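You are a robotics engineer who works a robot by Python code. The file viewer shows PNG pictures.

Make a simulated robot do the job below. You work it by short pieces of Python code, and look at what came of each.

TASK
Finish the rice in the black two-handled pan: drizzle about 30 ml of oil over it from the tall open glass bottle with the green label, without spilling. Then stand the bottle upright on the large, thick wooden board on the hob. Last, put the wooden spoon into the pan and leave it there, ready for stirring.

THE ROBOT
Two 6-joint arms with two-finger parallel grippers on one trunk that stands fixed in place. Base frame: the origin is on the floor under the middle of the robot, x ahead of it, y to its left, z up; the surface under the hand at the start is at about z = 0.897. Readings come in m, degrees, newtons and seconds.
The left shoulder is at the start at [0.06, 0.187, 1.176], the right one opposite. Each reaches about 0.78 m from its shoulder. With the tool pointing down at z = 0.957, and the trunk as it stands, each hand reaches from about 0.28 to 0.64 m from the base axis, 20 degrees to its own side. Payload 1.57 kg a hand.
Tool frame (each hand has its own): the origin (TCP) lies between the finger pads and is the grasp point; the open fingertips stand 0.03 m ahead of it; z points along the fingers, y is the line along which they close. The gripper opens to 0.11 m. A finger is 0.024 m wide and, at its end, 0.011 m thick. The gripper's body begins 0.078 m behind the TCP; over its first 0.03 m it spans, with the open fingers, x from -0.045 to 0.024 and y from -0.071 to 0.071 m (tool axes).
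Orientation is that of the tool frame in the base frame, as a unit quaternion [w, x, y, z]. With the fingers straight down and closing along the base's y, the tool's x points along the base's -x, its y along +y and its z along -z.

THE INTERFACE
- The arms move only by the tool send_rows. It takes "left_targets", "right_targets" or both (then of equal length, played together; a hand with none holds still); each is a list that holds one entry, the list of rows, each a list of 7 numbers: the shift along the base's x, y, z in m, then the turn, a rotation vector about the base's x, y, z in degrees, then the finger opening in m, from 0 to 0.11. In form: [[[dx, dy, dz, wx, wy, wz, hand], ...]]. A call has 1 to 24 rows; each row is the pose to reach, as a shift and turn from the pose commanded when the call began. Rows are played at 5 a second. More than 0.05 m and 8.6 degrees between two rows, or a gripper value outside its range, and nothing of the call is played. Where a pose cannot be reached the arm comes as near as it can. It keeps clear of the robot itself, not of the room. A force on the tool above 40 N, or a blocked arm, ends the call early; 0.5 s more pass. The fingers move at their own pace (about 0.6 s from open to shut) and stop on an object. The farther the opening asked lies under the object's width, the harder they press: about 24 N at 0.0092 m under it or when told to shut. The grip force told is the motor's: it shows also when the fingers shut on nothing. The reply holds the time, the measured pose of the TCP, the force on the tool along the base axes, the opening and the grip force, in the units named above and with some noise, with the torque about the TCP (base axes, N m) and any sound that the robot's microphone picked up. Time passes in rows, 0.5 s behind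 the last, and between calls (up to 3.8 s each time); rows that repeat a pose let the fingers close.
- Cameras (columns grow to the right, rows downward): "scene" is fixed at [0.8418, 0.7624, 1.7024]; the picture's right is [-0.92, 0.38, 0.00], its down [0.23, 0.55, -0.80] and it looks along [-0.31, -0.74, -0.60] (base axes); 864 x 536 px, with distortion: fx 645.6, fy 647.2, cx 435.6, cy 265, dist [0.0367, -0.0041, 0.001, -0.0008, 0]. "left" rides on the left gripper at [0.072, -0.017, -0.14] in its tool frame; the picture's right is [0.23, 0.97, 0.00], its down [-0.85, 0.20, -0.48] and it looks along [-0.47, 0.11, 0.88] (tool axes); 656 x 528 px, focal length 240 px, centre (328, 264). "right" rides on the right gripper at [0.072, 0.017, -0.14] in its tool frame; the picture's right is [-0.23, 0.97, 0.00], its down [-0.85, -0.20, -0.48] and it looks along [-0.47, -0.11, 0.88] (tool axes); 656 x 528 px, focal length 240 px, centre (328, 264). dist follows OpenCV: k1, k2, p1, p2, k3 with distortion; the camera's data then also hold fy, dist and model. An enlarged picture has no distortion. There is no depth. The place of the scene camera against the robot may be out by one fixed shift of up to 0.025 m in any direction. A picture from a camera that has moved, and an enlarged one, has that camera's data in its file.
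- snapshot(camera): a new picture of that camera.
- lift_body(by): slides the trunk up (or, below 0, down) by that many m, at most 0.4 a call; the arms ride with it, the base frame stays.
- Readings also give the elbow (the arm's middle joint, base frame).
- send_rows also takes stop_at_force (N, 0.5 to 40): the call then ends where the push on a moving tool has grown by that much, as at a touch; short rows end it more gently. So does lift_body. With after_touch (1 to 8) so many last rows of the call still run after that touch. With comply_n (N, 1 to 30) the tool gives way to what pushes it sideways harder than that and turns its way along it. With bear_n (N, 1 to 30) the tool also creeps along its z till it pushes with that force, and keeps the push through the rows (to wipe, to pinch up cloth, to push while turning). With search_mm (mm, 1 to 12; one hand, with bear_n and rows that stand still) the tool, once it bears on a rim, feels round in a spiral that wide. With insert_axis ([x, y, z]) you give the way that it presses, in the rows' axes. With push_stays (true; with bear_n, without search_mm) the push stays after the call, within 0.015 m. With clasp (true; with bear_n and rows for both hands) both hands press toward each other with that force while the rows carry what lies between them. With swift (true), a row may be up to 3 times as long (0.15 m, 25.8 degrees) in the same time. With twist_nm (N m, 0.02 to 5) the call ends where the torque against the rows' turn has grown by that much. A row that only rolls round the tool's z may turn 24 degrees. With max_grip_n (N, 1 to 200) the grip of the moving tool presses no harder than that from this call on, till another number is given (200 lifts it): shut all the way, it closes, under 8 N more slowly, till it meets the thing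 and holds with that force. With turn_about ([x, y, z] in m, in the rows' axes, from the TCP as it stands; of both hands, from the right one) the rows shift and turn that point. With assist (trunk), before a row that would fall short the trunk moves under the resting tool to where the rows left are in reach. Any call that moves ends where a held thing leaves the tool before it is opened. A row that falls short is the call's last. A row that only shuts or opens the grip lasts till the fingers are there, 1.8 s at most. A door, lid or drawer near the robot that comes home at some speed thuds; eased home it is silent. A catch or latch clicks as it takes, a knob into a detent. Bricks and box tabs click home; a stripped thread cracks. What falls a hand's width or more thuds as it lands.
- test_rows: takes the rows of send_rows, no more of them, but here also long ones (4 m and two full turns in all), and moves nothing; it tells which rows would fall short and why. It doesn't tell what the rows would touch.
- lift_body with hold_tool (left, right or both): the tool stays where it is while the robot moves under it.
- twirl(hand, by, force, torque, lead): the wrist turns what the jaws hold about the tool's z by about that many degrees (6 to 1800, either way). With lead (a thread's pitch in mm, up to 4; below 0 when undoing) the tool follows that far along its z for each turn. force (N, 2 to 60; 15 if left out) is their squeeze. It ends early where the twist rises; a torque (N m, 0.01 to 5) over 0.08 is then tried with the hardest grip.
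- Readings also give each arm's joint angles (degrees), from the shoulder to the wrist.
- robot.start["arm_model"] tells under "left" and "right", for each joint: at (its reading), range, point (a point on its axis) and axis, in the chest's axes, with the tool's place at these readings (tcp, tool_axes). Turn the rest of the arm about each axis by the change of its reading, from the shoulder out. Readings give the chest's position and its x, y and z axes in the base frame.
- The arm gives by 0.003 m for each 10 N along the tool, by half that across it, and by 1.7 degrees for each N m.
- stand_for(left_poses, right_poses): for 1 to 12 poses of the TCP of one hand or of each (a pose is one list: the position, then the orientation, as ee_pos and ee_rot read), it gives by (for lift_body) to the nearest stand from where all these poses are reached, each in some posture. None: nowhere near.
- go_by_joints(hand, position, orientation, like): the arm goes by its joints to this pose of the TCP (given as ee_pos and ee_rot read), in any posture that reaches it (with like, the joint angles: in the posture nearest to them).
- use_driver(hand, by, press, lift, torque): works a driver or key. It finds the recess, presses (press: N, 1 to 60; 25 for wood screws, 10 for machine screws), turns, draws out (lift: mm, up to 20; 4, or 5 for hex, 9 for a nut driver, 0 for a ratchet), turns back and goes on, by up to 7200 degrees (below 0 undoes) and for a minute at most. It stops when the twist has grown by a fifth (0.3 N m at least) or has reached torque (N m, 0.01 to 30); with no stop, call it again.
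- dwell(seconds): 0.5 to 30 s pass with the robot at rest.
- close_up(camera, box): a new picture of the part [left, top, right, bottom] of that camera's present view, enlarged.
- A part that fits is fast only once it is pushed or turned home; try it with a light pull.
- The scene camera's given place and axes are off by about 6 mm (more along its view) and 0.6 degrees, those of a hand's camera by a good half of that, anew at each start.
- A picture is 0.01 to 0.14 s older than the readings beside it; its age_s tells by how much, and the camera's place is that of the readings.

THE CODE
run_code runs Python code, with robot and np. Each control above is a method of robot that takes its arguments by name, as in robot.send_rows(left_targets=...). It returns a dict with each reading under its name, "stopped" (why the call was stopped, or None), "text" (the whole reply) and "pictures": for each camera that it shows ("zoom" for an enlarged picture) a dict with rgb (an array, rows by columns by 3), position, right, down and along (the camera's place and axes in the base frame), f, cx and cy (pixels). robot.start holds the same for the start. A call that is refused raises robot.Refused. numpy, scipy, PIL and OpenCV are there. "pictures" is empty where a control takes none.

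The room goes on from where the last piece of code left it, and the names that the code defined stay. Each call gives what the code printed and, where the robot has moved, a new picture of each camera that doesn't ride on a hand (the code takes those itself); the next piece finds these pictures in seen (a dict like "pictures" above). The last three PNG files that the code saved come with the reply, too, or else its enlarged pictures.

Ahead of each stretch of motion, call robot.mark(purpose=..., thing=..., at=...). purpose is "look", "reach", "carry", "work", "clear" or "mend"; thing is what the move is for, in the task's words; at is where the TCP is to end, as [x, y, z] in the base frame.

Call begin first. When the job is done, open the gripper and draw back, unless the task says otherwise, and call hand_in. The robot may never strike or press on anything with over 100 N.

Request:
begin()

```text
The code runs in /workdir/runs/start0.
clock: 0.0
left_ee_pos: [0.4675, 0.127, 1.2776]
left_ee_rot: [-0.001, 0.0, 1.0, 0.0]
left_contact_force: [-0.1, -1.3, 0.6]
left_torque: [0.01, 0.02, -0.02]
left_opening: 0.1101
left_gripper_force: 0.1
left_joint angles: [-8.3, 35.4, 0.0, 30.7, 0.0, 113.8, 8.3]
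left_elbow: [0.2543, 0.1579, 1.3911]
right_ee_pos: [0.422, -0.2038, 1.3087]
right_ee_rot: [0.0, 0.0, 1.0, 0.0]
right_contact_force: [0.8, 0.0, -0.4]
right_torque: [0.0, 0.04, -0.03]
right_opening: 0.1102
right_gripper_force: 0.0
right_joint angles: [2.7, 23.0, 0.0, 44.2, 0.0, 112.7, -2.7]
right_elbow: [0.2011, -0.1933, 1.4259]
trunk travel left (down, up): [-0.704, 0.286]
chest position: [0.0028, 0.0004, 1.1748]
chest axes: [[1.0, -0.0002, -0.0015], [0.0002, 1.0, 0.0002], [0.0015, -0.0002, 1.0]]
at 0 s; pictures: scene
```

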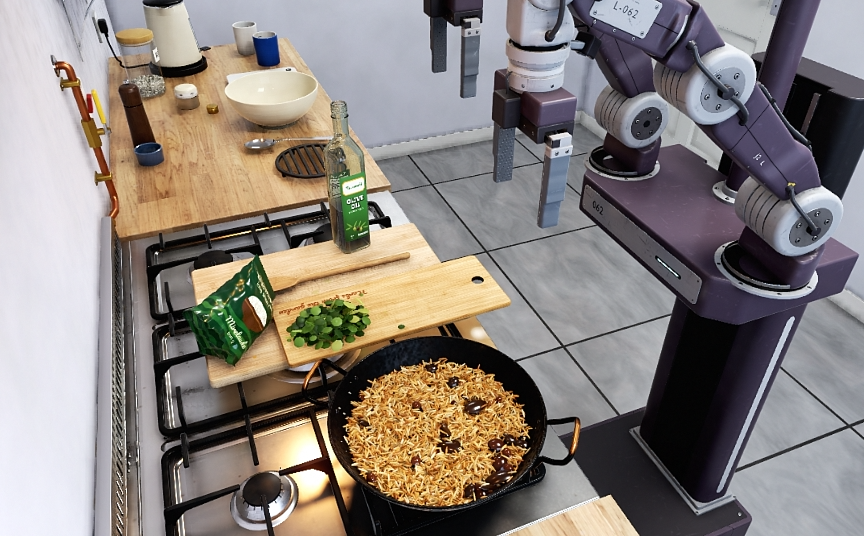

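```python
from PIL import Image
import json
print(robot.start.keys())
print(robot.start['arm_model'])
def sv(p,name):
    Image.fromarray(np.asarray(p['rgb']).astype(np.uint8)).save(name)
S0=robot.start['pictures']['scene']
print({k:v for k,v in S0.items() if k!='rgb'})
r=robot.snapshot(camera='left'); L0=r['pictures']['left']; sv(L0,'L0.png')
r=robot.snapshot(camera='right'); R0=r['pictures']['right']; sv(R0,'R0.png')
print({k:v for k,v in L0.items() if k!='rgb'})
print({k:v for k,v in R0.items() if k!='rgb'})
r=robot.close_up(camera='scene',box=[170,80,530,400]); Z0=r['pictures']['zoom']; sv(Z0,'Z0.png')
print({k:v for k,v in Z0.items() if k!='rgb'},Z0['rgb'].shape)
```

```text
dict_keys(['stopped', 'text', 'clock', 'left_ee_pos', 'left_ee_rot', 'left_contact_force', 'left_torque', 'left_opening', 'left_gripper_force', 'left_joint angles', 'left_elbow', 'right_ee_pos', 'right_ee_rot', 'right_contact_force', 'right_torque', 'right_opening', 'right_gripper_force', 'right_joint angles', 'right_elbow', 'trunk travel left (down, up)', 'chest position', 'chest axes', 'pictures', 'arm_model'])
{'left': {'at': [-8.34, 35.4, 0.0, 30.73, -0.01, 113.85, 8.33], 'range': [[-129.0, 129.0], [-18.0, 155.0], [0.0, 0.0], [2.0, 147.0], [-164.0, 164.0], [-55.0, 115.0], [-172.0, 172.0]], 'point': [[0.0584, 0.1876, -0.0996], [0.0583, 0.1876, 0.0004], [0.1073, 0.1804, 0.0703], [0.2486, 0.1597, 0.2142], [0.3079, 0.151, 0.2774], [0.4624, 0.1284, 0.3468], [0.4626, 0.1283, 0.2768]], 'axis': [[-0.0015, 0.0002, 1.0], [0.1451, 0.9894, 0.0], [0.0, 0.0, 0.0], [0.1451, 0.9894, 0.0], [-0.9042, 0.1326, -0.4061], [0.145, 0.9894, 0.0001], [-0.002, 0.0002, 1.0]], 'slides': [False, False, False, False, False, False, False], 'tcp': [0.4629, 0.1283, 0.1038], 'tool_axes': [[-1.0, 0.0001, -0.002], [0.0001, 1.0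, -0.0002], [0.002, -0.0002, -1.0]]}, 'right': {'at': [2.66, 23.0, 0.0, 44.24, 0.0, 112.73, -2.66], 'range': [[-129.0, 129.0], [-18.0, 155.0], [0.0, 0.0], [2.0, 147.0], [-164.0, 164.0], [-55.0, 115.0], [-172.0, 172.0]], 'point': [[0.0584, -0.1871, -0.0995], [0.0583, -0.1871, 0.0005], [0.0916, -0.1887, 0.0794], [0.2001, -0.1937, 0.2506], [0.2612, -0.1965, 0.3126], [0.4185, -0.2038, 0.3789], [0.4187, -0.2038, 0.3089]], 'axis': [[0.0015, -0.0002, -1.0], [0.0465, 0.9989, -0.0001], [0.0, 0.0, 0.0], [0.0465, 0.9989, -0.0001], [0.9206, -0.0428, 0.3882], [0.0465, 0.9989, -0.0002], [0.0019, -0.0003, -1.0]], 'slides': [False, False, False, False, False, False, False], 'tcp': [0.419, -0.2039, 0.1359], 'tool_axes': [[-1.0, 0.0002, -0.0019], [0.0002, 1.0, -0.0003], [0.0019, -0.0003, -1.0]]}}
{'position': array([0.8418, 0.7624, 1.7024]), 'right': array([-0.924 ,  0.3824,  0.    ]), 'down': array([ 0.2284,  0.5519, -0.802 ]), 'along': array([-0.3067, -0.741 , -0.5973]), 'f': 645.6, 'cx': 435.6, 'cy': 265.0, 'fy': 647.2, 'dist': array([ 0.0367, -0.0041,  0.001 , -0.0008,  0.    ]), 'model': 'radial', 'age_s': 0.118}
{'position': array([0.3949, 0.1108, 1.4167]), 'right': array([-2.273e-01,  9.738e-01,  6.000e-04]), 'down': array([0.8555, 0.1994, 0.4777]), 'along': array([ 0.4651,  0.1092, -0.8785]), 'f': 240.1, 'cx': 328.0, 'cy': 264.0, 'age_s': 0.108}
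{'position': array([ 0.3509, -0.1875,  1.45  ]), 'right': array([2.275e-01, 9.738e-01, 7.000e-04]), 'down': array([ 0.8557, -0.2002,  0.4771]), 'along': array([ 0.4648, -0.1079, -0.8789]), 'f': 240.1, 'cx': 328.0, 'cy': 264.0, 'age_s': 0.122}
{'position': array([0.8418, 0.7624, 1.7024]), 'right': array([-0.924 ,  0.3824,  0.    ]), 'down': array([ 0.2284,  0.5519, -0.802 ]), 'along': array([-0.3067, -0.741 , -0.5973]), 'f': 1090.2, 'cx': 574.9, 'cy': 310.7, 'age_s': 0.118} (538, 864, 3)
at 0 s; pictures: L0.png, R0.png, Z0.png
```

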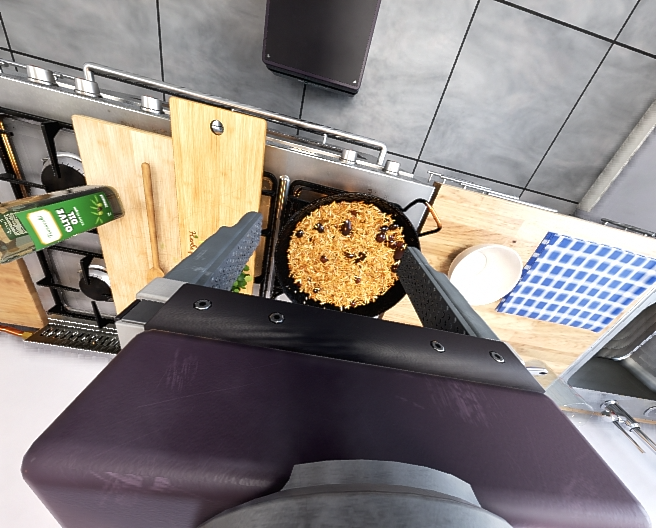

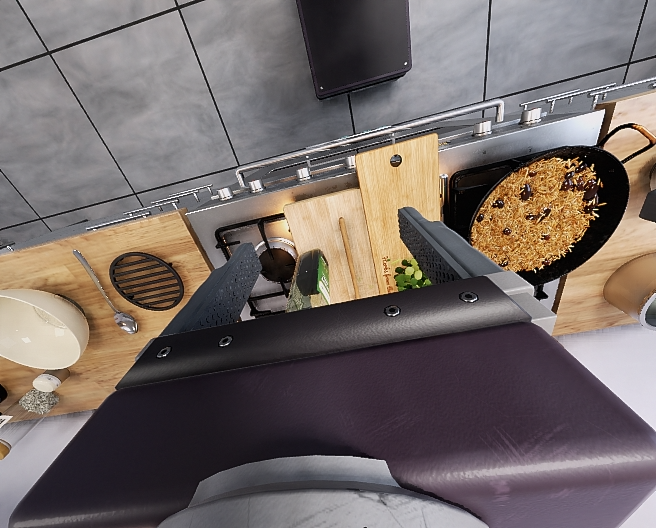

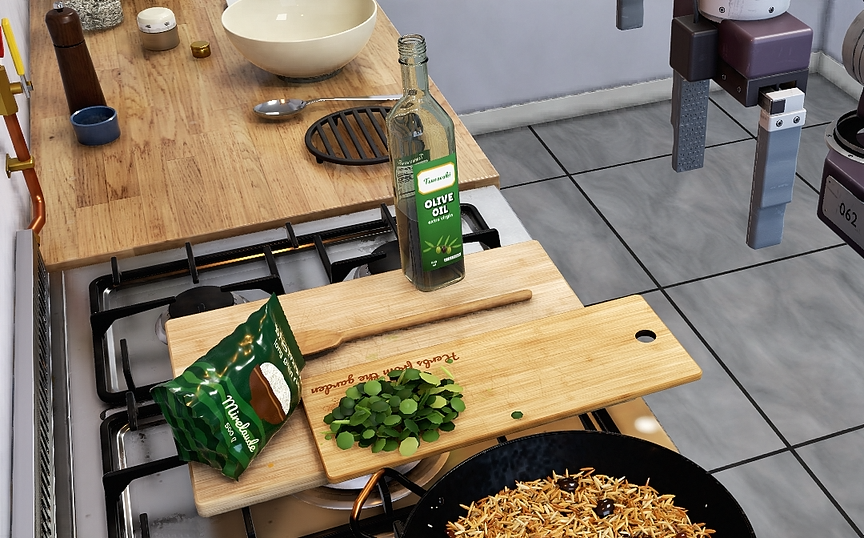

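```python
def zoom(cam,box,name):
    r=robot.close_up(camera=cam,box=box); z=r['pictures']['zoom']; sv(z,name); print(name,z['rgb'].shape,z['f'],z['cx'],z['cy']); return z
Zb=zoom('scene',[270,90,430,265],'Zb.png')
Zs=zoom('scene',[230,215,430,330],'Zs.png')
Zp=zoom('scene',[290,320,600,530],'Zp.png')
```

```text
Zb.png (538, 864, 3) 1991.4 695.0 537.5
Zs.png (538, 864, 3) 2801.2 888.2 236.2
Zp.png (538, 864, 3) 1669.7 407.6 -141.5
at 0 s; pictures: Zb.png, Zs.png, Zp.png
```

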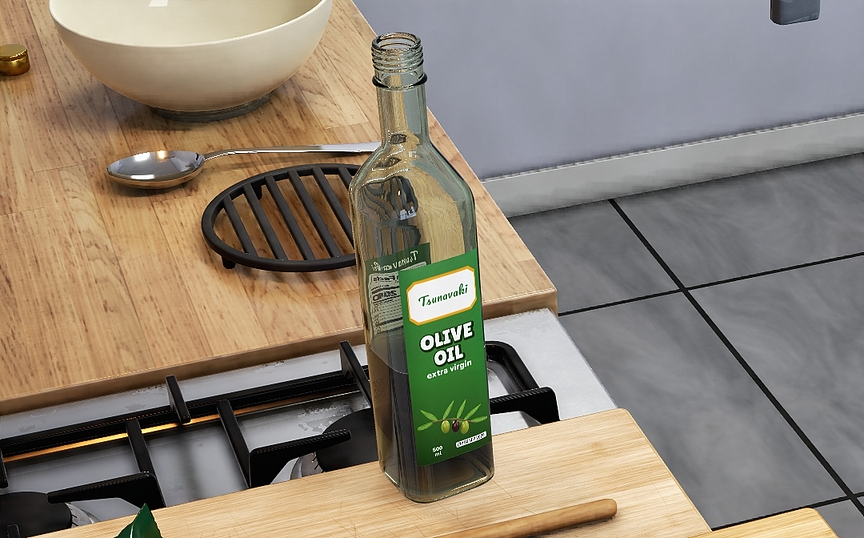

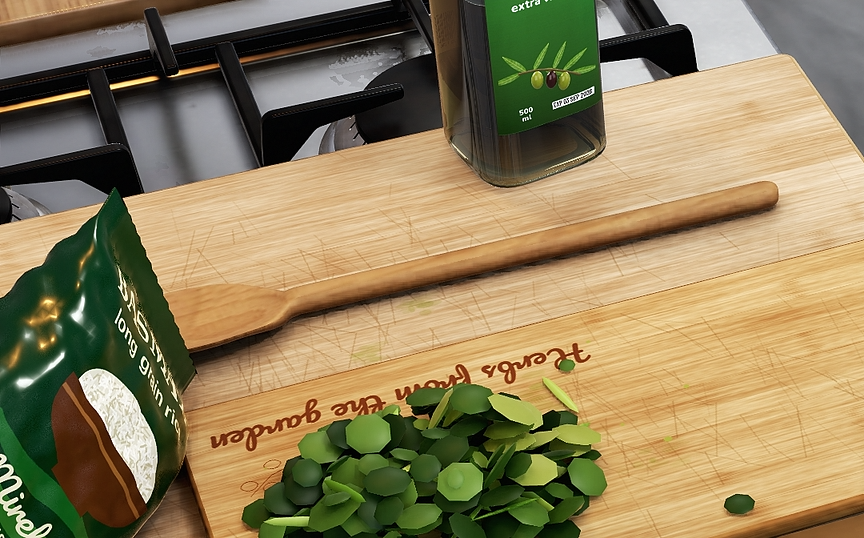

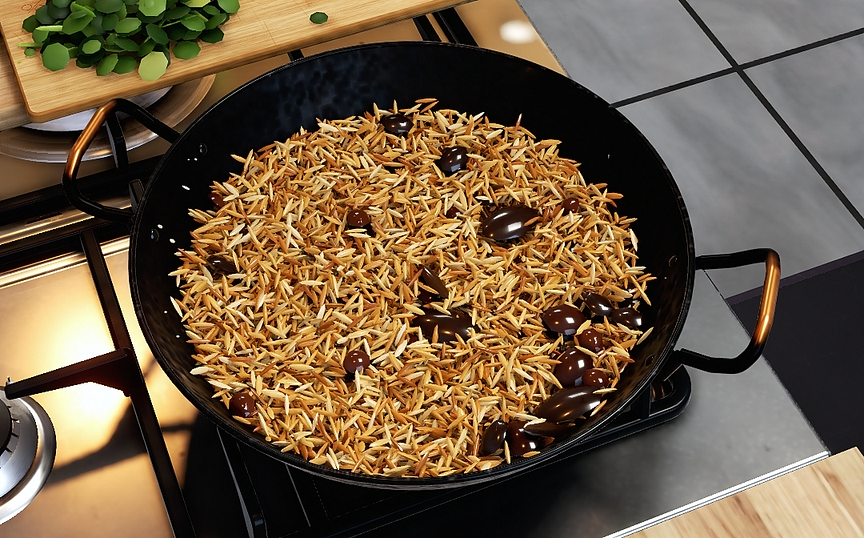

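```python
ZLb=zoom('left',[0,90,270,330],'ZLb.png')
ZRb=zoom('right',[250,160,450,320],'ZRb.png')
ZLp=zoom('left',[250,160,460,330],'ZLp.png')
```

```text
ZLb.png (528, 656, 3) 528.2 721.6 382.8
ZRb.png (528, 656, 3) 787.5 255.8 342.7
ZLp.png (528, 656, 3) 745.7 244.1 323.0
at 0 s; pictures: ZLb.png, ZRb.png, ZLp.png
```

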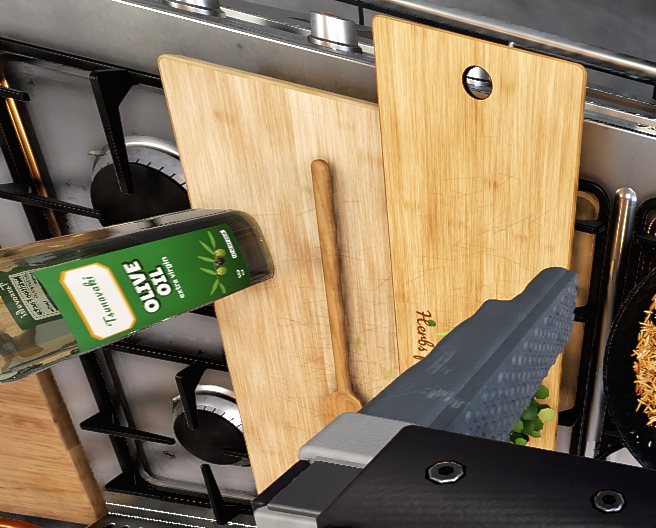

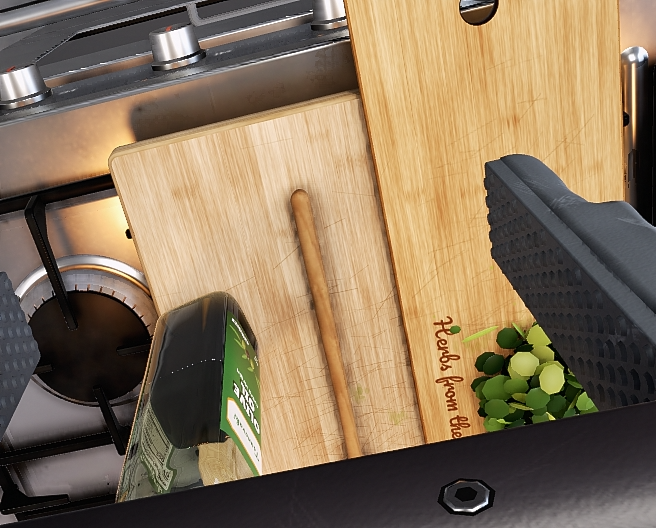

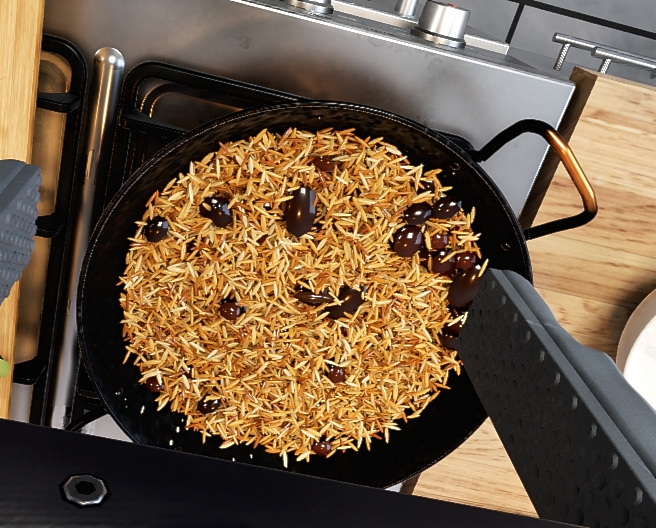

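```python
import cv2
from scipy.spatial.transform import Rotation as Rot
from scipy.optimize import least_squares
np.set_printoptions(precision=4,suppress=True)
def ray(p,u,v):
    if 'dist' in p:
        K=np.array([[p['f'],0,p['cx']],[0,p['fy'],p['cy']],[0,0,1]])
        x,y=cv2.undistortPoints(np.array([[[u,v]]],float),K,np.array(p['dist'])).ravel()
    else:
        x,y=(u-p['cx'])/p['f'],(v-p['cy'])/p['f']
    d=np.array(p['along'])+x*np.array(p['right'])+y*np.array(p['down'])
    return np.array(p['position'],float),d/np.linalg.norm(d)
def tri(*obs):
    A=np.zeros((3,3));b=np.zeros(3);rs=[]
    for p,u,v in obs:
        o,d=ray(p,u,v);M=np.eye(3)-np.outer(d,d);A+=M;b+=M@o;rs.append((o,M))
    X=np.linalg.solve(A,b)
    return X,np.array([np.linalg.norm(M@(X-o)) for o,M in rs])
def onz(p,u,v,z):
    o,d=ray(p,u,v);return o+d*(z-o[2])/d[2]
def proj(p,X):
    X=np.atleast_2d(X)-np.array(p['position'])
    x=X@p['right'];y=X@p['down'];z=X@p['along']
    if 'dist' in p:
        K=np.array([[p['f'],0,p['cx']],[0,p['fy'],p['cy']],[0,0,1]])
        return cv2.projectPoints(np.c_[x,y,z].astype(float),np.zeros(3),np.zeros(3),K,np.array(p['dist']))[0].reshape(-1,2)
    return np.c_[p['cx']+p['f']*x/z,p['cy']+p['f']*y/z]
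ZRp=zoom('right',[440,110,656,300],'ZRp.png')
print('spoon tip',tri((Zs,778,193),(ZLb,319,159),(ZRb,299,189)),tri((ZLb,319,159),(ZRb,299,189)))
print('hole',tri((Z0,646,336),(ZLb,477,82),(R0,396,160)),tri((ZLb,477,82),(R0,396,160)))
print('corner',tri((Zs,790,55),(ZLb,160,58),(ZRb,110,157)),tri((ZLb,160,58),(ZRb,110,157)))
print('olive big',tri((Zp,508,222),(ZLp,301,210)))
print('olive red',tri((Zp,357,361),(ZLp,336,373)))
print('olive red2',tri((Zp,357,217),(ZLp,230,310)))
print('olive red3',tri((Zp,243,404),(ZLp,321,447)))
print('olive blk',tri((Zp,398,123),(ZLp,157,228)))
Zf=zoom('scene',[470,110,600,240],'Zf.png')
```

```text
ZRp.png (528, 656, 3) 667.2 -255.5 428.0
spoon tip (array([ 0.5044, -0.1906,  0.9712]), array([0.0045, 0.0068, 0.0045])) (array([ 0.511 , -0.1955,  0.9542]), array([0.0018, 0.0018]))
hole (array([ 0.4208, -0.0698,  0.9721]), array([0.0069, 0.0077, 0.0055])) (array([ 0.4258, -0.0715,  0.9548]), array([0.0025, 0.0025]))
corner (array([ 0.4588, -0.2993,  0.9673]), array([0.0058, 0.0085, 0.0054])) (array([ 0.4656, -0.3106,  0.9447]), array([0.0021, 0.0021]))
olive big (array([0.5443, 0.1862, 0.9617]), array([0.0034, 0.0034]))
olive red (array([0.6582, 0.2426, 0.962 ]), array([0.0026, 0.0026]))
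olive red2 (array([0.6235, 0.1559, 0.968 ]), array([0.0015, 0.0015]))
olive red3 (array([0.7222, 0.2485, 0.9666]), array([0.0017, 0.0017]))
olive blk (array([0.575 , 0.0979, 0.9704]), array([0.002, 0.002]))
Zf.png (538, 864, 3) 2680.2 19.9 640.9
at 0 s; pictures: ZRp.png, Zf.png
```

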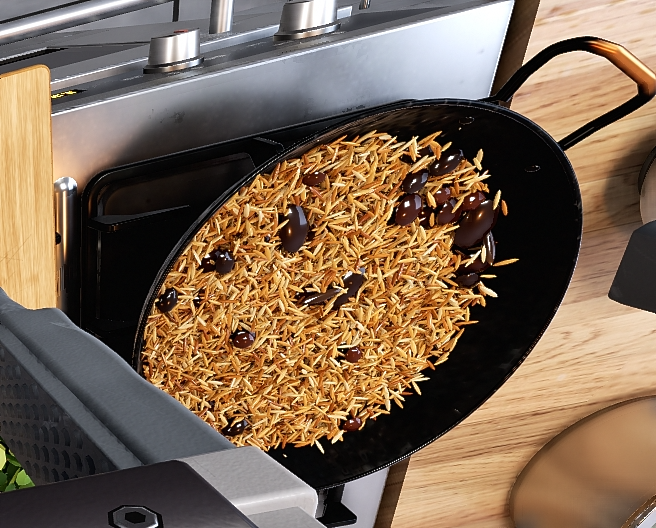

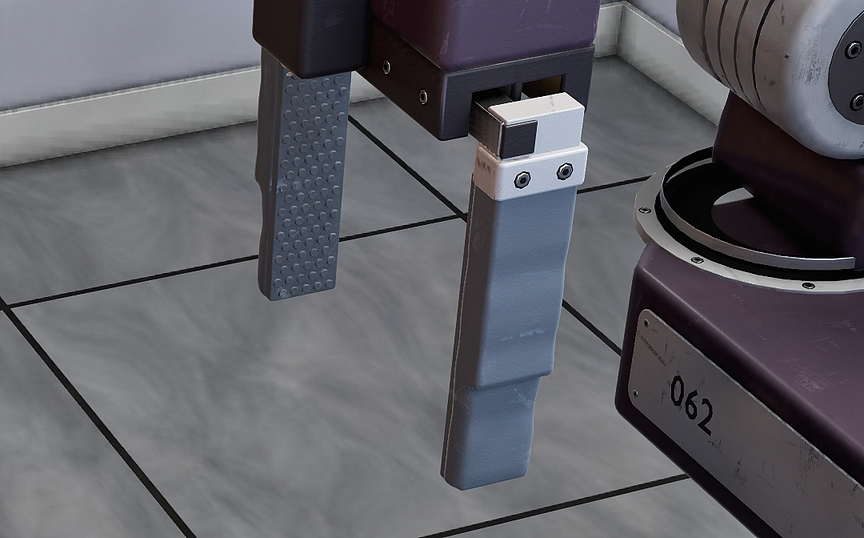

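```python
Zf2=zoom('scene',[400,10,520,110],'Zf2.png')
print(proj(Zf,[[0.4675,0.072,1.2476],[0.4675,0.193,1.2476]]))
print(proj(Zf2,[[0.422,-0.2588,1.2787],[0.422,-0.1378,1.2787]]))
Zb1=zoom('scene',[300,95,400,180],'Zb1.png')
Zb2=zoom('scene',[300,172,400,257],'Zb2.png')
```

```text
Zf2.png (538, 864, 3) 3507.1 299.3 1375.9
[[264.1651 337.1594]
 [444.6691 524.8814]]
[[291.2551 391.1871]
 [445.2804 530.3011]]
Zb1.png (538, 864, 3) 4101.5 974.3 1075.1
Zb2.png (538, 864, 3) 4097.7 974.3 588.4
at 0 s; pictures: Zf2.png, Zb1.png, Zb2.png
```

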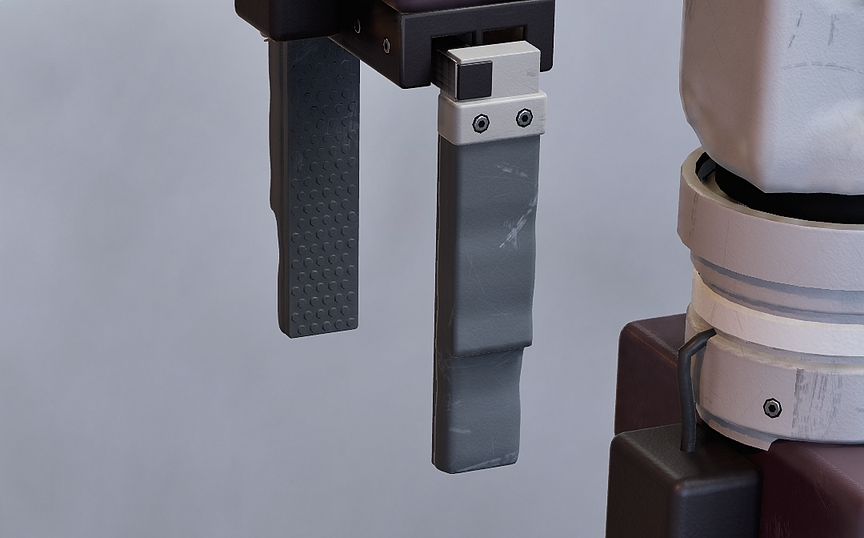

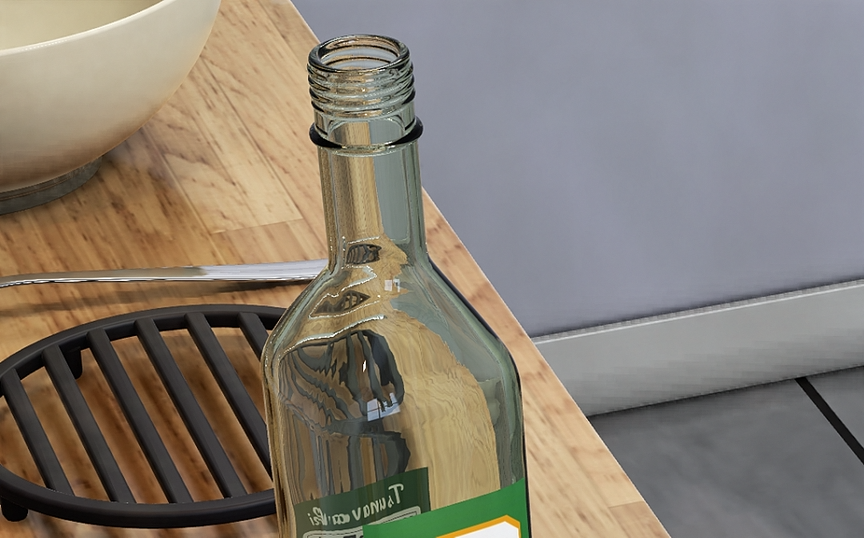

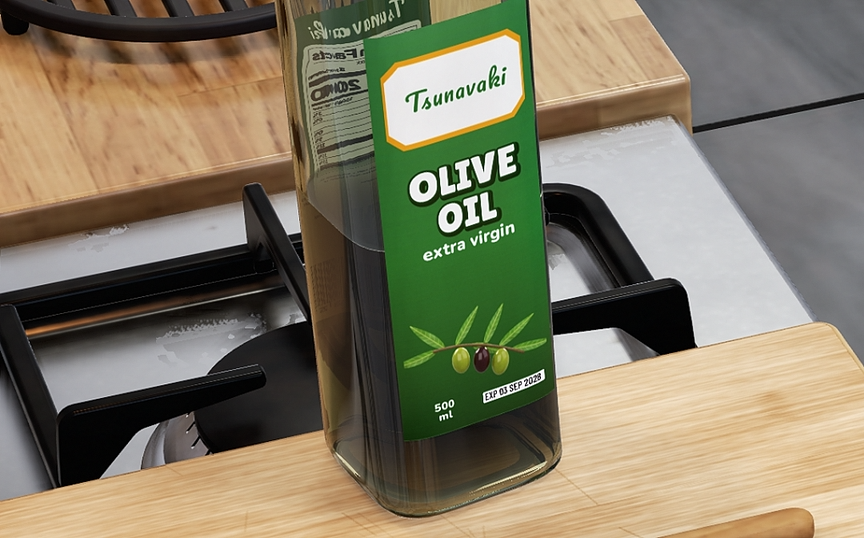

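```python
def q2R(q): return Rot.from_quat([q[1],q[2],q[3],q[0]])
def R2q(R):
    q=R.as_quat(); return [q[3],q[0],q[1],q[2]]
def corr(p,c):
    # c: shift (camera axes), rotvec (camera axes)
    A=np.c_[p['right'],p['down'],p['along']]
    A2=A@Rot.from_rotvec(c[3:]).as_matrix()
    q=dict(p);q['position']=np.array(p['position'])+A@c[:3];q['right'],q['down'],q['along']=A2.T
    return q
for p in (S0,Z0,Zb,Zs,Zp,Zf,Zf2,Zb1,Zb2): p['cam']='scene'
for p in (L0,ZLb,ZLp): p['cam']='left'
for p in (R0,ZRb,ZRp): p['cam']='right'
feats={
'tip':[(Zs,778,193),(ZLb,319,159),(ZRb,299,189)],
'hole':[(Z0,646,336),(ZLb,477,82),(R0,396,160.5)],
'corner':[(Zs,790,55),(ZLb,160,58),(ZRb,110,157)],
'obig':[(Zp,508,222),(ZLp,301,210),(ZRp,293,229)],
'ored':[(Zp,357,361),(ZLp,336,373),(ZRp,351,354)],
'ored2':[(Zp,357,217),(ZLp,230,310),(ZRp,241,338)],
'ored3':[(Zp,243,404),(ZLp,321,447),(ZRp,351,423)],
'oblk':[(Zp,398,123),(ZLp,157,228),(ZRp,167,299)],
'leaf':[(Zs,566,365),(ZRb,455,329),(ZLb,432,323)],
'lab_olive':[(Zb2,482,358),(ZLb,220,262)],
'lab_tl':[(Zb2,363,40),(ZLb,80,351)],
'lab_bl':[(Zb2,404,441),(ZLb,251,285)],
'H':[(Zs,588,345),(ZRb,435,319),(ZLb,416,311)],
}
known=[(Zf,303,295,[0.4675,0.072,1.2476]),(Zf,494,483,[0.4675,0.193,1.2476]),(Zf2,323,333,[0.422,-0.2588,1.2787]),(Zf2,484,468,[0.422,-0.1378,1.2787])]
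cams=['scene','left','right']
def BA(feats,known):
    names=list(feats)
    x0=np.r_[np.zeros(18),np.concatenate([tri(*feats[n])[0] for n in names])]
    def res(x):
        C={c:x[6*i:6*i+6] for i,c in enumerate(cams)};r=[]
        for j,n in enumerate(names):
            X=x[18+3*j:21+3*j]
            for p,u,v in feats[n]:
                r+=list((proj(corr(p,C[p['cam']]),X)[0]-[u,v])/p['f']/(0.0012 if p['cam']=='scene' else 0.0022))
        for p,u,v,X in known:
            r+=list((proj(corr(p,C[p['cam']]),X)[0]-[u,v])/p['f']/0.0015)
        r+=list(C['scene'][:3]/0.015)+list(C['scene'][3:]/0.008)
        for c in cams[1:]: r+=list(C[c][:3]/0.003)+list(C[c][3:]/0.005)
        return np.array(r)
    s=least_squares(res,x0)
    C={c:s.x[6*i:6*i+6] for i,c in enumerate(cams)}
    print('cost',s.cost,len(s.fun),np.abs(s.fun).max());print(C)
    P={n:s.x[18+3*j:21+3*j] for j,n in enumerate(names)}
    for n in P: print(n,P[n])
    return C,P
CC,PP=BA(feats,known)
def c_(p): return corr(p,CC[p['cam']])
```

```text
cost 10.437354549125926 98 1.5445366821577315
{'scene': array([-0.0059,  0.0101,  0.0232, -0.0016, -0.0047, -0.0008]), 'left': array([-0.0018, -0.0008,  0.0004,  0.0011, -0.0019,  0.0027]), 'right': array([ 0.0009,  0.0015,  0.0003, -0.002 , -0.0005,  0.0065])}
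tip [ 0.5104 -0.1951  0.9587]
hole [ 0.4267 -0.0715  0.9615]
corner [ 0.4643 -0.3075  0.951 ]
obig [0.551  0.183  0.9497]
ored [0.6648 0.2403 0.9535]
ored2 [0.6302 0.1522 0.9552]
ored3 [0.7282 0.2468 0.9595]
oblk [0.5821 0.0929 0.9554]
leaf [ 0.6333 -0.1095  0.963 ]
lab_olive [ 0.5944 -0.249   1.0063]
lab_tl [ 0.6199 -0.2485  1.1181]
lab_bl [ 0.6206 -0.2473  0.984 ]
H [ 0.6225 -0.122   0.9632]
at 0 s; pictures: none, as the robot has not moved
```

```python
rim=[(Zp,400,42),(Zp,300,59),(Zp,200,116),(Zp,147,190),(Zp,129,265),(Zp,150,350),(Zp,230,435),(Zp,400,484),(Zp,560,450),(Zp,660,368),(Zp,694,260),(Zp,670,175),(Zp,600,98),(Zp,500,53),
(ZLp,320,100),(ZLp,200,126),(ZLp,110,205),(ZLp,77,300),(ZLp,100,395),(ZLp,420,122),(ZLp,500,195),(ZLp,530,262),(ZLp,450,453),
(ZRp,450,99),(ZRp,582,215),(ZRp,545,328),(ZRp,440,437),(ZRp,330,487),(ZRp,133,350),(ZRp,200,222),(ZRp,300,145)]
def rr(x):
    return [np.linalg.norm(onz(c_(p),u,v,x[2])[:2]-x[:2])-x[3] for p,u,v in rim]
s=least_squares(rr,[0.6,0.2,1.0,0.17]);print('pan',s.x,np.round(s.fun,4));PAN=s.x
print('handle L',tri((c_(Zp),772,257),(c_(ZLp),540,126),(c_(ZRp),590,43)))
print('handle L2',tri((c_(Zp),748,362),(c_(ZLp),592,212),(c_(ZRp),650,90)))
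# label corners
print('tr',tri((c_(Zb),476,250),(c_(ZLb),33,270)))
print('br',tri((c_(Zb2),553,390),(c_(ZLb),229,223)))
zb=0.951
for uv in [(328,452),(380,505),(410,517),(440,515),(545,475),(562,455)]:
    print(uv,onz(c_(Zb2),*uv,zb))
print('board corners',[onz(c_(Z0),*uv,zb) for uv in [(165,320),(537,240),(198,505)]])
print('thin corners',[onz(c_(Z0),*uv,0.962) for uv in [(638,294),(703,372),(330,478),(300,378)]])
print('spoon',[onz(c_(Zs),*uv,0.958) for uv in [(778,193),(600,230),(400,277),(290,302),(230,285),(230,340),(180,320)]])
print('spoon R',[onz(c_(ZRb),*uv,0.958) for uv in [(299,189),(322,300),(352,455)]])
print('spoon L',[onz(c_(ZLb),*uv,0.958) for uv in [(319,159),(333,280),(344,390)]])
```

```text
pan [0.6182 0.2006 0.989  0.1486] [-0.0001  0.0005  0.0002 -0.0011  0.0001  0.0007  0.0009 -0.0002 -0.0005
  0.0003  0.0006  0.0003  0.0006  0.0001  0.0003  0.0003 -0.0006 -0.0005
 -0.0017  0.0009 -0.0017 -0.0007 -0.0008  0.0002  0.0008 -0.0003  0.0009
  0.0003  0.0015  0.0006 -0.0019]
handle L (array([0.4567, 0.2943, 1.0019]), array([0.0014, 0.003 , 0.0024]))
handle L2 (array([0.4971, 0.3444, 0.9974]), array([0.0025, 0.0008, 0.0031]))
tr (array([ 0.5702, -0.2594,  1.1166]), array([0.0003, 0.0003]))
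br (array([ 0.5708, -0.2565,  0.9831]), array([0.0009, 0.0009]))
(328, 452) [ 0.6337 -0.298   0.951 ]
(380, 505) [ 0.6264 -0.2643  0.951 ]
(410, 517) [ 0.6196 -0.2547  0.951 ]
(440, 515) [ 0.6109 -0.2522  0.951 ]
(545, 475) [ 0.5749 -0.2603  0.951 ]
(562, 455) [ 0.5668 -0.2686  0.951 ]
board corners [array([ 0.9003, -0.3126,  0.951 ]), array([ 0.4626, -0.3071,  0.951 ]), array([ 0.9003, -0.0139,  0.951 ])]
thin corners [array([ 0.4026, -0.1439,  0.962 ]), array([0.3985, 0.0051, 0.962 ]), array([0.7836, 0.0092, 0.962 ]), array([ 0.782 , -0.1427,  0.962 ])]
spoon [array([ 0.5108, -0.1948,  0.958 ]), array([ 0.5915, -0.1985,  0.958 ]), array([ 0.6798, -0.1989,  0.958 ]), array([ 0.7266, -0.1997,  0.958 ]), array([ 0.7474, -0.2208,  0.958 ]), array([ 0.755, -0.184,  0.958]), array([ 0.7714, -0.2051,  0.958 ])]
spoon R [array([ 0.511 , -0.1946,  0.958 ]), array([ 0.5922, -0.1956,  0.958 ]), array([ 0.7277, -0.1988,  0.958 ])]
spoon L [array([ 0.5102, -0.1957,  0.958 ]), array([ 0.6129, -0.1965,  0.958 ]), array([ 0.7289, -0.1991,  0.958 ])]
at 0 s; pictures: none, as the robot has not moved
```

```python
Zb3=zoom('scene',[318,190,382,230],'Zb3.png');Zb3['cam']='scene'
ZL2=zoom('left',[0,165,130,275],'ZL2.png');ZL2['cam']='left'
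ZR2=zoom('right',[265,230,365,315],'ZR2.png');ZR2['cam']='right'
```

```text
Zb3.png (538, 864, 3) 8697.3 1583.2 1007.1
ZL2.png (528, 656, 3) 1152.5 1574.4 475.2
ZR2.png (528, 656, 3) 1491.4 408.8 211.2
at 0 s; pictures: Zb3.png, ZL2.png, ZR2.png
```

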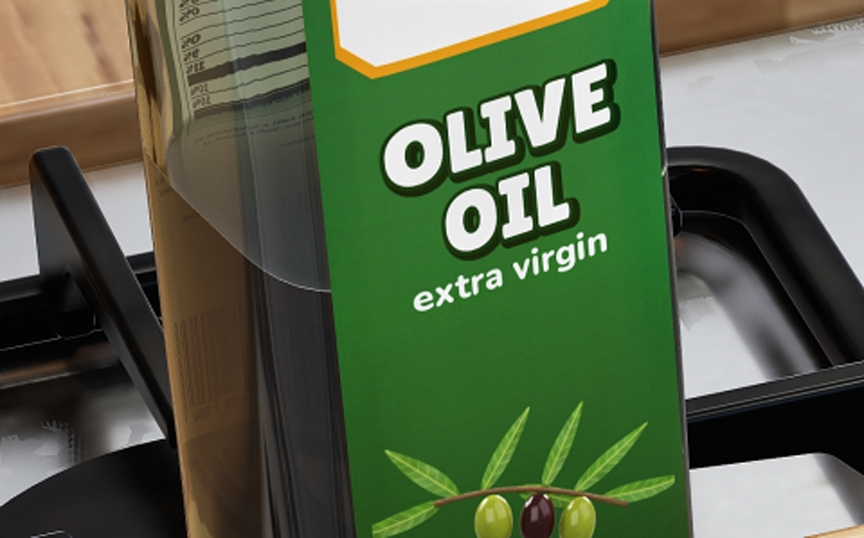

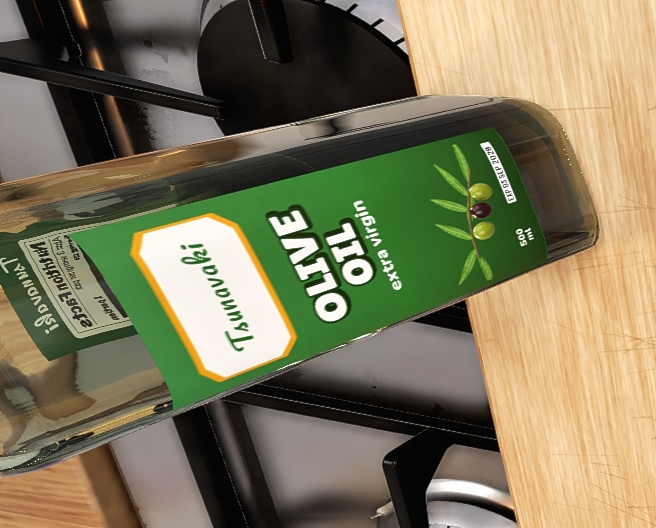

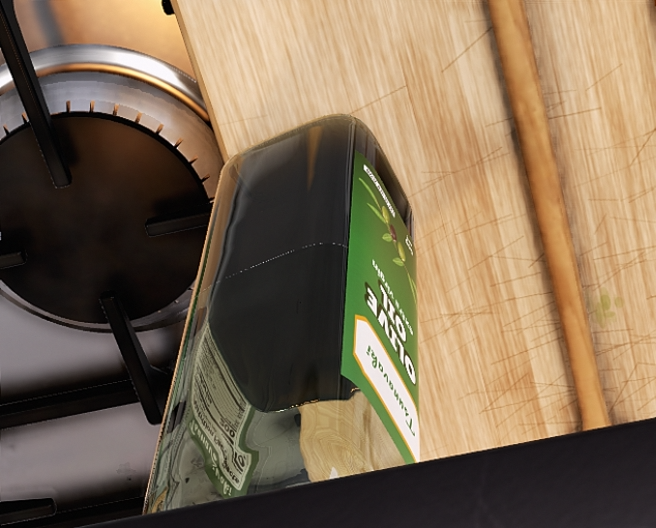

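```python
edges=[(Zb2,278,20),(Zb2,296,200),(Zb2,322,420),(Zb2,530,20),(Zb2,545,230),(Zb2,560,420),
(ZL2,0,184),(ZL2,200,143),(ZL2,400,98),(ZL2,100,448),(ZL2,300,369),(ZL2,560,260),
(ZR2,146,500),(ZR2,180,340),(ZR2,212,200),(ZR2,418,230),(ZR2,420,440)]
lab=[tri((c_(Zb2),482,358),(c_(ZL2),481,210),(c_(ZR2),392,232)),tri((c_(Zb2),363,40),(c_(ZL2),173,411)),tri((c_(Zb2),404,441),(c_(ZL2),547,262)),
 tri((c_(Zb2),553,390),(c_(ZL2),493,127),(c_(ZR2),355,151)),tri((c_(Zb),476,250),(c_(ZL2),73,229),(c_(ZR2),341,373))]
for l in lab: print(l)
def sd(x,P):
    cx,cy,a,r,yaw=x;c,s_=np.cos(yaw),np.sin(yaw);d=P[:2]-[cx,cy];q=np.abs([c*d[0]+s_*d[1],-s_*d[0]+c*d[1]])-(a-r)
    return np.linalg.norm(np.maximum(q,0))+min(max(q),0)-r
def rb(x):
    cx,cy,a,r,yaw=x;out=[]
    for p,u,v in edges:
        o,d=ray(c_(p),u,v);n=np.array([-d[1],d[0]]);n/=np.linalg.norm(n)
        dist=abs(n@(np.array([cx,cy])-o[:2]))
        sup=(a-r)*(abs(n@[np.cos(yaw),np.sin(yaw)])+abs(n@[-np.sin(yaw),np.cos(yaw)]))+r
        out.append(dist-sup)
    out+=[sd(x,l[0]) for l in lab]
    return out
s=least_squares(rb,[0.6,-0.283,0.03,0.01,0.2]);print(s.x,np.degrees(s.x[4]),np.round(s.fun,4));B=s.x
def hz(p,u,v,xy):
    o,d=ray(c_(p),u,v);t=(np.array(xy)-o[:2])@d[:2]/(d[:2]@d[:2]);X=o+t*d;return X,t
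print('mouth',hz(Zb1,359,55,B[:2]))
print('ring',hz(Zb1,366,130,B[:2]))
print('neck base',hz(Zb1,378,262,B[:2]))
print('shoulder',hz(Zb1,391,375,B[:2]))
t=hz(Zb1,359,55,B[:2])[1];print('mm/px',t/Zb1['f']*0.96)
print('oil at label edge',hz(Zb3,331,291,lab[1][0][:2]))
print('oil at label edge R',hz(ZR2,348,247,lab[3][0][:2]))
```

```text
(array([ 0.5944, -0.2492,  1.006 ]), array([0.0002, 0.0005, 0.0007]))
(array([ 0.6204, -0.2475,  1.1197]), array([0.0001, 0.0001]))
(array([ 0.6207, -0.2474,  0.9841]), array([0., 0.]))
(array([ 0.5714, -0.2572,  0.984 ]), array([0.0004, 0.0009, 0.0011]))
(array([ 0.5708, -0.2573,  1.1184]), array([0.0002, 0.0017, 0.0018]))
[ 0.6011 -0.2797  0.0312  0.0156  0.211 ] 12.088782014125949 [-0.0007  0.0002  0.0002 -0.0003 -0.0005 -0.0004  0.0002 -0.0002  0.0005
 -0.0002  0.0003 -0.0007 -0.0006  0.0004  0.0008  0.0009  0.0003 -0.
 -0.      0.0002 -0.0002  0.0001]
mouth (array([ 0.601 , -0.2796,  1.2423]), np.float64(1.1434505685437042))
ring (array([ 0.6011, -0.2797,  1.2209]), np.float64(1.1518122983628267))
neck base (array([ 0.6013, -0.2797,  1.182 ]), np.float64(1.1678583295616964))
shoulder (array([ 0.6007, -0.2796,  1.1474]), np.float64(1.1830562565397875))
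mm/px 0.000267636851347545
oil at label edge (array([ 0.6206, -0.2475,  1.0507]), np.float64(1.1991268733627505))
oil at label edge R (array([ 0.5714, -0.2573,  1.0531]), np.float64(0.45902843283265216))
at 0 s; pictures: none, as the robot has not moved
```

```python
AM=robot.start['arm_model']
CH0=np.array(robot.start['chest position']);CA=np.array(robot.start['chest axes']).T
def fk(hand,q,dz=0,pts=False):
    m=AM[hand];R=np.eye(3);t=np.zeros(3);P=[]
    for i in range(7):
        p=np.array(m['point'][i]);P.append(R@p+t)
        a=np.array(m['axis'][i])
        if not a.any(): continue
        Ri=Rot.from_rotvec(a/np.linalg.norm(a)*np.radians(q[i]-m['at'][i])).as_matrix()
        t=t+R@(p-Ri@p);R=R@Ri
    ch=CH0+[0,0,dz]
    pos=CA@(R@m['tcp']+t)+ch;Rt=CA@R@np.array(m['tool_axes']).T
    if pts: return pos,Rt,np.array([CA@p+ch for p in P])
    return pos,Rt
IDX=[0,1,3,4,5,6]
def ik(hand,pos,R,q0,dz=0,lim=False):
    Rm=R.as_matrix()
    def f(x):
        q=np.zeros(7);q[IDX]=x;p,Rt=fk(hand,q,dz)
        return np.r_[(p-pos)*100,Rot.from_matrix(Rt@Rm.T).as_rotvec()*20,(x-np.array(q0)[IDX])*1e-4]
    s=least_squares(f,np.array(q0,float)[IDX],method='lm');q=np.zeros(7);q[IDX]=s.x
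    return q,np.linalg.norm(s.fun[:6])
RD=q2R([0,0,1,0])
def Rz(a):return Rot.from_euler('z',a,degrees=True)
def Ry(a):return Rot.from_euler('y',a,degrees=True)
def Rx(a):return Rot.from_euler('x',a,degrees=True)
def tool(yaw,down,tilt=0): # down: degrees the fingers point below level; tilt: roll of the bottle to the left
    return Rz(yaw)*Rx(-tilt)*Ry(-(90-down))*RD
from scipy.spatial.transform import Slerp
def track(wps,q,dz,n=12,show=4):
    for (p0,R0_),(p1,R1_) in zip(wps[:-1],wps[1:]):
        sl=Slerp([0,1],Rot.concatenate([R0_,R1_]))
        for k in range(1,n+1):
            s=k/n;q,e=ik('right',np.array(p0)*(1-s)+np.array(p1)*s,sl(s),q,dz)
            if k%show==0: print('  ',np.round(q[IDX]),round(e,3),'elbow',fk('right',q,dz,True)[2][3].round(2))
        print('  --')
    return q
q0=np.array(robot.start['right_joint angles']);p0=np.array(robot.start['right_ee_pos'])
print(fk('right',q0))
for dz,down,py in [(0,0,40),(0,15,40),(-0.12,10,40)]:
    print('dz',dz,'down',down)
    Rg=tool(12,down);pg=np.array([0.601,-0.280,1.075]);pre=pg-0.09*Rg.apply([0,0,1])
    pp=np.array([0.61,0.19,1.065])-0.167*Rz(py).apply([0,1,0])
    track([(p0+[0,0,dz],RD),(pre,Rg),(pg,Rg),(pp,tool(py,down,88)),([0.685,-0.262,1.075],tool(5,down))],q0,dz)
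Zc=zoom('scene',[480,0,680,150],'Zc.png')
```

```text
(array([ 0.4222, -0.2039,  1.3102]), array([[-1.    ,  0.0004,  0.0016],
       [ 0.0004,  1.    , -0.0002],
       [-0.0016, -0.0002, -1.    ]]))
dz 0 down 0
   [ 13.  -2. 104.  14.  50. -23.] 0.0 elbow [ 0.09 -0.19  1.46]
   [  28.    6.  137.  115.   36. -139.] 0.0 elbow [ 0.12 -0.22  1.46]
   [  37.   51.  131.  131.   91. -181.] 0.0 elbow [ 0.26 -0.33  1.33]
  --
   [  33.   52.  126.  135.   88. -178.] 0.0 elbow [ 0.27 -0.32  1.32]
   [  29.   53.  120.  139.   85. -176.] 0.0 elbow [ 0.28 -0.31  1.32]
   [  25.   54.  114.  142.   81. -173.] 0.0 elbow [ 0.29 -0.29  1.31]
  --
   [  11.   61.  105.  148.   83. -202.] 0.0 elbow [ 0.32 -0.24  1.29]
   [  -1.   66.   89.  149.   74. -226.] 0.0 elbow [ 0.34 -0.18  1.26]
   [ -11.   73.   64.  143.   53. -244.] 0.0 elbow [ 0.34 -0.13  1.23]
  --
   [  -3.   70.   80.  153.   69. -225.] 0.0 elbow [ 0.34 -0.17  1.24]
   [   5.   66.   91.  158.   75. -201.] 0.0 elbow [ 0.33 -0.21  1.26]
   [  14.   59.   97.  159.   68. -172.] 0.0 elbow [ 0.32 -0.25  1.29]
  --
dz 0 down 15
   [ 12.   2.  96.  10.  59. -19.] 0.0 elbow [ 0.1  -0.2   1.46]
   [ 25.   3. 126.  78.  26. -98.] 0.0 elbow [ 0.11 -0.21  1.46]
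   [  35.   33.  133.  129.   66. -169.] 0.0 elbow [ 0.21 -0.29  1.4 ]
  --
   [  31.   36.  128.  132.   64. -168.] 0.0 elbow [ 0.23 -0.29  1.39]
   [  28.   40.  122.  135.   61. -167.] 0.0 elbow [ 0.25 -0.28  1.37]
   [  25.   43.  116.  138.   59. -165.] 0.0 elbow [ 0.26 -0.28  1.36]
  --
   [   6.   49.  113.  159.   65. -203.] 0.0 elbow [ 0.3  -0.21  1.34]
   [  -9.   58.   98.  169.   64. -234.] 0.0 elbow [ 0.32 -0.15  1.3 ]
   [ -19.   69.   73.  172.   52. -263.] 0.0 elbow [ 0.33 -0.1   1.24]
  --
   [ -10.   62.   89.  173.   60. -235.] 0.0 elbow [ 0.33 -0.14  1.28]
   [   1.   55.   98.  169.   57. -204.] 0.0 elbow [ 0.31 -0.19  1.31]
   [  14.   50.   98.  154.   45. -166.] 0.0 elbow [ 0.29 -0.24  1.33]
  --
dz -0.12 down 10
   [ 13.   1.  89.  10.  65. -18.] 0.0 elbow [ 0.1  -0.2   1.34]
   [ 26.  -4. 118.  60.  33. -76.] 0.0 elbow [ 0.07 -0.19  1.34]
   [  36.   15.  132.  121.   59. -151.] 0.0 elbow [ 0.15 -0.25  1.32]
  --
   [  32.   19.  127.  125.   57. -152.] 0.0 elbow [ 0.16 -0.25  1.32]
   [  28.   22.  122.  128.   54. -152.] 0.0 elbow [ 0.18 -0.25  1.31]
   [  25.   27.  116.  131.   52. -152.] 0.0 elbow [ 0.2  -0.25  1.3 ]
  --
   [   8.   32.  114.  151.   56. -194.] 0.0 elbow [ 0.24 -0.21  1.28]
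   [  -6.   42.  101.  159.   54. -226.] 0.0 elbow [ 0.27 -0.16  1.25]
   [ -16.   53.   76.  158.   41. -251.] 0.0 elbow [ 0.3  -0.12  1.2 ]
  --
   [  -8.   46.   92.  164.   51. -227.] 0.0 elbow [ 0.29 -0.16  1.23]
   [   2.   40.  100.  162.   49. -197.] 0.0 elbow [ 0.27 -0.19  1.25]
   [  14.   36.   98.  148.   38. -158.] 0.0 elbow [ 0.25 -0.23  1.27]
  --
Zc.png (538, 864, 3) 2332.4 -87.3 950.3
at 0 s; pictures: Zc.png
```

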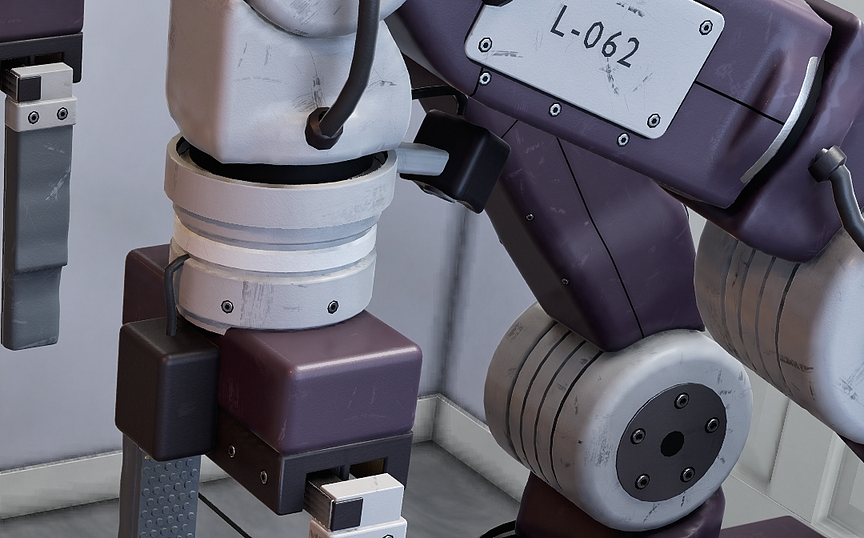

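```python
def bot(yaw,tilt=0,spin=0): # bottle frame: z axis up the bottle, x away from the hand
    return Rz(yaw)*Rx(-tilt)*Rz(spin)
for dz,down,py,spin in [(0,30,35,0),(0,30,35,12),(0,30,25,15),(0,30,20,20)]:
    print('dz',dz,'down',down,py,spin)
    G=Ry(-(90-down))*RD
    Rg=bot(12)*G;pg=np.array([0.601,-0.280,1.075]);pre=pg-0.10*Rg.apply([0,0,1])
    q,e=ik('right',pre,Rg,[30,20,0,130,-50,-40,30],dz);print(q.round(),e)
    pp=np.array([0.61,0.19,1.065])-0.167*Rz(py).apply([0,1,0])
    print(pp,(bot(py,88,spin)*G).apply([0,0,1]))
    track([(pre,Rg),(pg,Rg),(pp,bot(py,88,spin)*G),([0.685,-0.262,1.075],bot(3)*G)],q,dz,show=6)
for i in range(4):
    r=robot.dwell(seconds=1.0);print(r['clock'],r['right_contact_force'],r['right_torque'],r['left_contact_force'])
print(r['text'])
```

```text
dz 0 down 30 35 0
[ 32.  19.   0. 127. -69. -40.  38.] 2.3865971233655358e-06
[0.7058 0.0532 1.065 ] [ 0.996   0.0874 -0.0174]
   [ 27.  27. 119. -62. -38.  34.] 0.0 elbow [ 0.2  -0.26  1.41]
   [ 22.  36. 111. -57. -36.  32.] 0.0 elbow [ 0.24 -0.26  1.39]
  --
   [-10.  45. 109.  10. -48. -51.] 0.0 elbow [ 0.28 -0.15  1.35]
   [ -29.   69.   74.   29.  -55. -106.] 0.0 elbow [ 0.31 -0.05  1.25]
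  --
   [-13.  52.  95.  21. -43. -57.] 0.0 elbow [ 0.3  -0.13  1.33]
   [ 12.  45.  91. -41. -20.  31.] 0.0 elbow [ 0.28 -0.23  1.35]
  --
dz 0 down 30 35 12
[ 32.  19.   0. 127. -69. -40.  38.] 2.3865971233655358e-06
[0.7058 0.0532 1.065 ] [ 0.9769  0.0817 -0.1974]
   [ 27.  27. 119. -62. -38.  34.] 0.0 elbow [ 0.2  -0.26  1.41]
   [ 22.  36. 111. -57. -36.  32.] 0.0 elbow [ 0.24 -0.26  1.39]
  --
   [ -9.  43. 107.   8. -38. -53.] 0.0 elbow [ 0.28 -0.15  1.36]
   [ -28.   63.   75.   36.  -41. -118.] 0.0 elbow [ 0.3  -0.06  1.28]
  --
   [-12.  49.  94.  20. -34. -61.] 0.0 elbow [ 0.29 -0.14  1.34]
   [ 12.  45.  91. -41. -20.  31.] 0.0 elbow [ 0.28 -0.23  1.35]
  --
dz 0 down 30 25 15
[ 32.  19.   0. 127. -69. -40.  38.] 2.3865971233655358e-06
[0.6806 0.0386 1.065 ] [ 0.966  -0.0923 -0.2415]
   [ 27.  27. 119. -62. -38.  34.] 0.0 elbow [ 0.2  -0.26  1.41]
   [ 22.  36. 111. -57. -36.  32.] 0.0 elbow [ 0.24 -0.26  1.39]
  --
   [-11.  40. 109.  19. -35. -61.] 0.0 elbow [ 0.27 -0.15  1.37]
   [ -33.   60.   78.   56.  -46. -131.] 0.0 elbow [ 0.28 -0.04  1.29]
  --
   [-13.  47.  95.  33. -32. -71.] 0.0 elbow [ 0.29 -0.13  1.35]
   [ 12.  45.  91. -41. -20.  31.] 0.0 elbow [ 0.28 -0.23  1.35]
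  --
dz 0 down 30 20 20
[ 32.  19.   0. 127. -69. -40.  38.] 2.3865971233655358e-06
[0.6671 0.0331 1.065 ] [ 0.9321 -0.1815 -0.3135]
   [ 27.  27. 119. -62. -38.  34.] 0.0 elbow [ 0.2  -0.26  1.41]
   [ 22.  36. 111. -57. -36.  32.] 0.0 elbow [ 0.24 -0.26  1.39]
  --
   [-12.  38. 109.  26. -30. -67.] 0.0 elbow [ 0.26 -0.15  1.38]
   [ -35.   59.   76.   70.  -46. -143.] 0.0 elbow [ 0.28 -0.04  1.3 ]
  --
   [-14.  45.  95.  42. -28. -80.] 0.0 elbow [ 0.28 -0.13  1.35]
   [ 12.  45.  91. -41. -20.  31.] 0.0 elbow [ 0.28 -0.23  1.35]
  --
1.0 [0.7, 0.6, 0.7] [0.0, -0.03, -0.03] [0.9, 0.5, -1.0]
2.0 [-0.5, -1.1, 1.1] [0.02, 0.01, -0.03] [0.4, 0.1, -0.9]
3.0 [0.2, -1.0, 0.6] [-0.02, 0.03, 0.0] [-0.3, -0.5, 0.4]
4.0 [-0.5, -0.2, 0.4] [-0.02, -0.01, 0.01] [-0.1, 0.0, -0.7]
clock: 4.0
left_ee_pos: [0.4673, 0.1268, 1.2775]
left_ee_rot: [-0.001, 0.0, 1.0, 0.0]
left_contact_force: [-0.1, 0.0, -0.7]
left_mean force: [0.0, 0.07, 0.27]
left_torque: [-0.01, 0.01, -0.01]
left_opening: 0.1101
left_gripper_force: 0.2
left_joint angles: [-8.4, 35.4, 0.0, 30.7, 0.0, 113.9, 8.4]
left_elbow: [0.2543, 0.1579, 1.3911]
right_ee_pos: [0.4228, -0.2046, 1.3093]
right_ee_rot: [0.0, 0.0, 1.0, 0.0]
right_contact_force: [-0.5, -0.2, 0.4]
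right_mean force: [0.06, -0.16, 0.02]
right_torque: [-0.02, -0.01, 0.01]
right_opening: 0.1102
right_gripper_force: 0.0
right_joint angles: [2.7, 23.3, 0.0, 43.7, 0.0, 113.1, -2.6]
right_elbow: [0.2036, -0.1933, 1.423]
trunk travel left (down, up): [-0.704, 0.286]
chest position: [0.0028, 0.0004, 1.1748]
chest axes: [[1.0, 0.0, -0.0015], [0.0, 1.0, 0.0002], [0.0015, -0.0002, 1.0]]
at 4 s; pictures: scene
```

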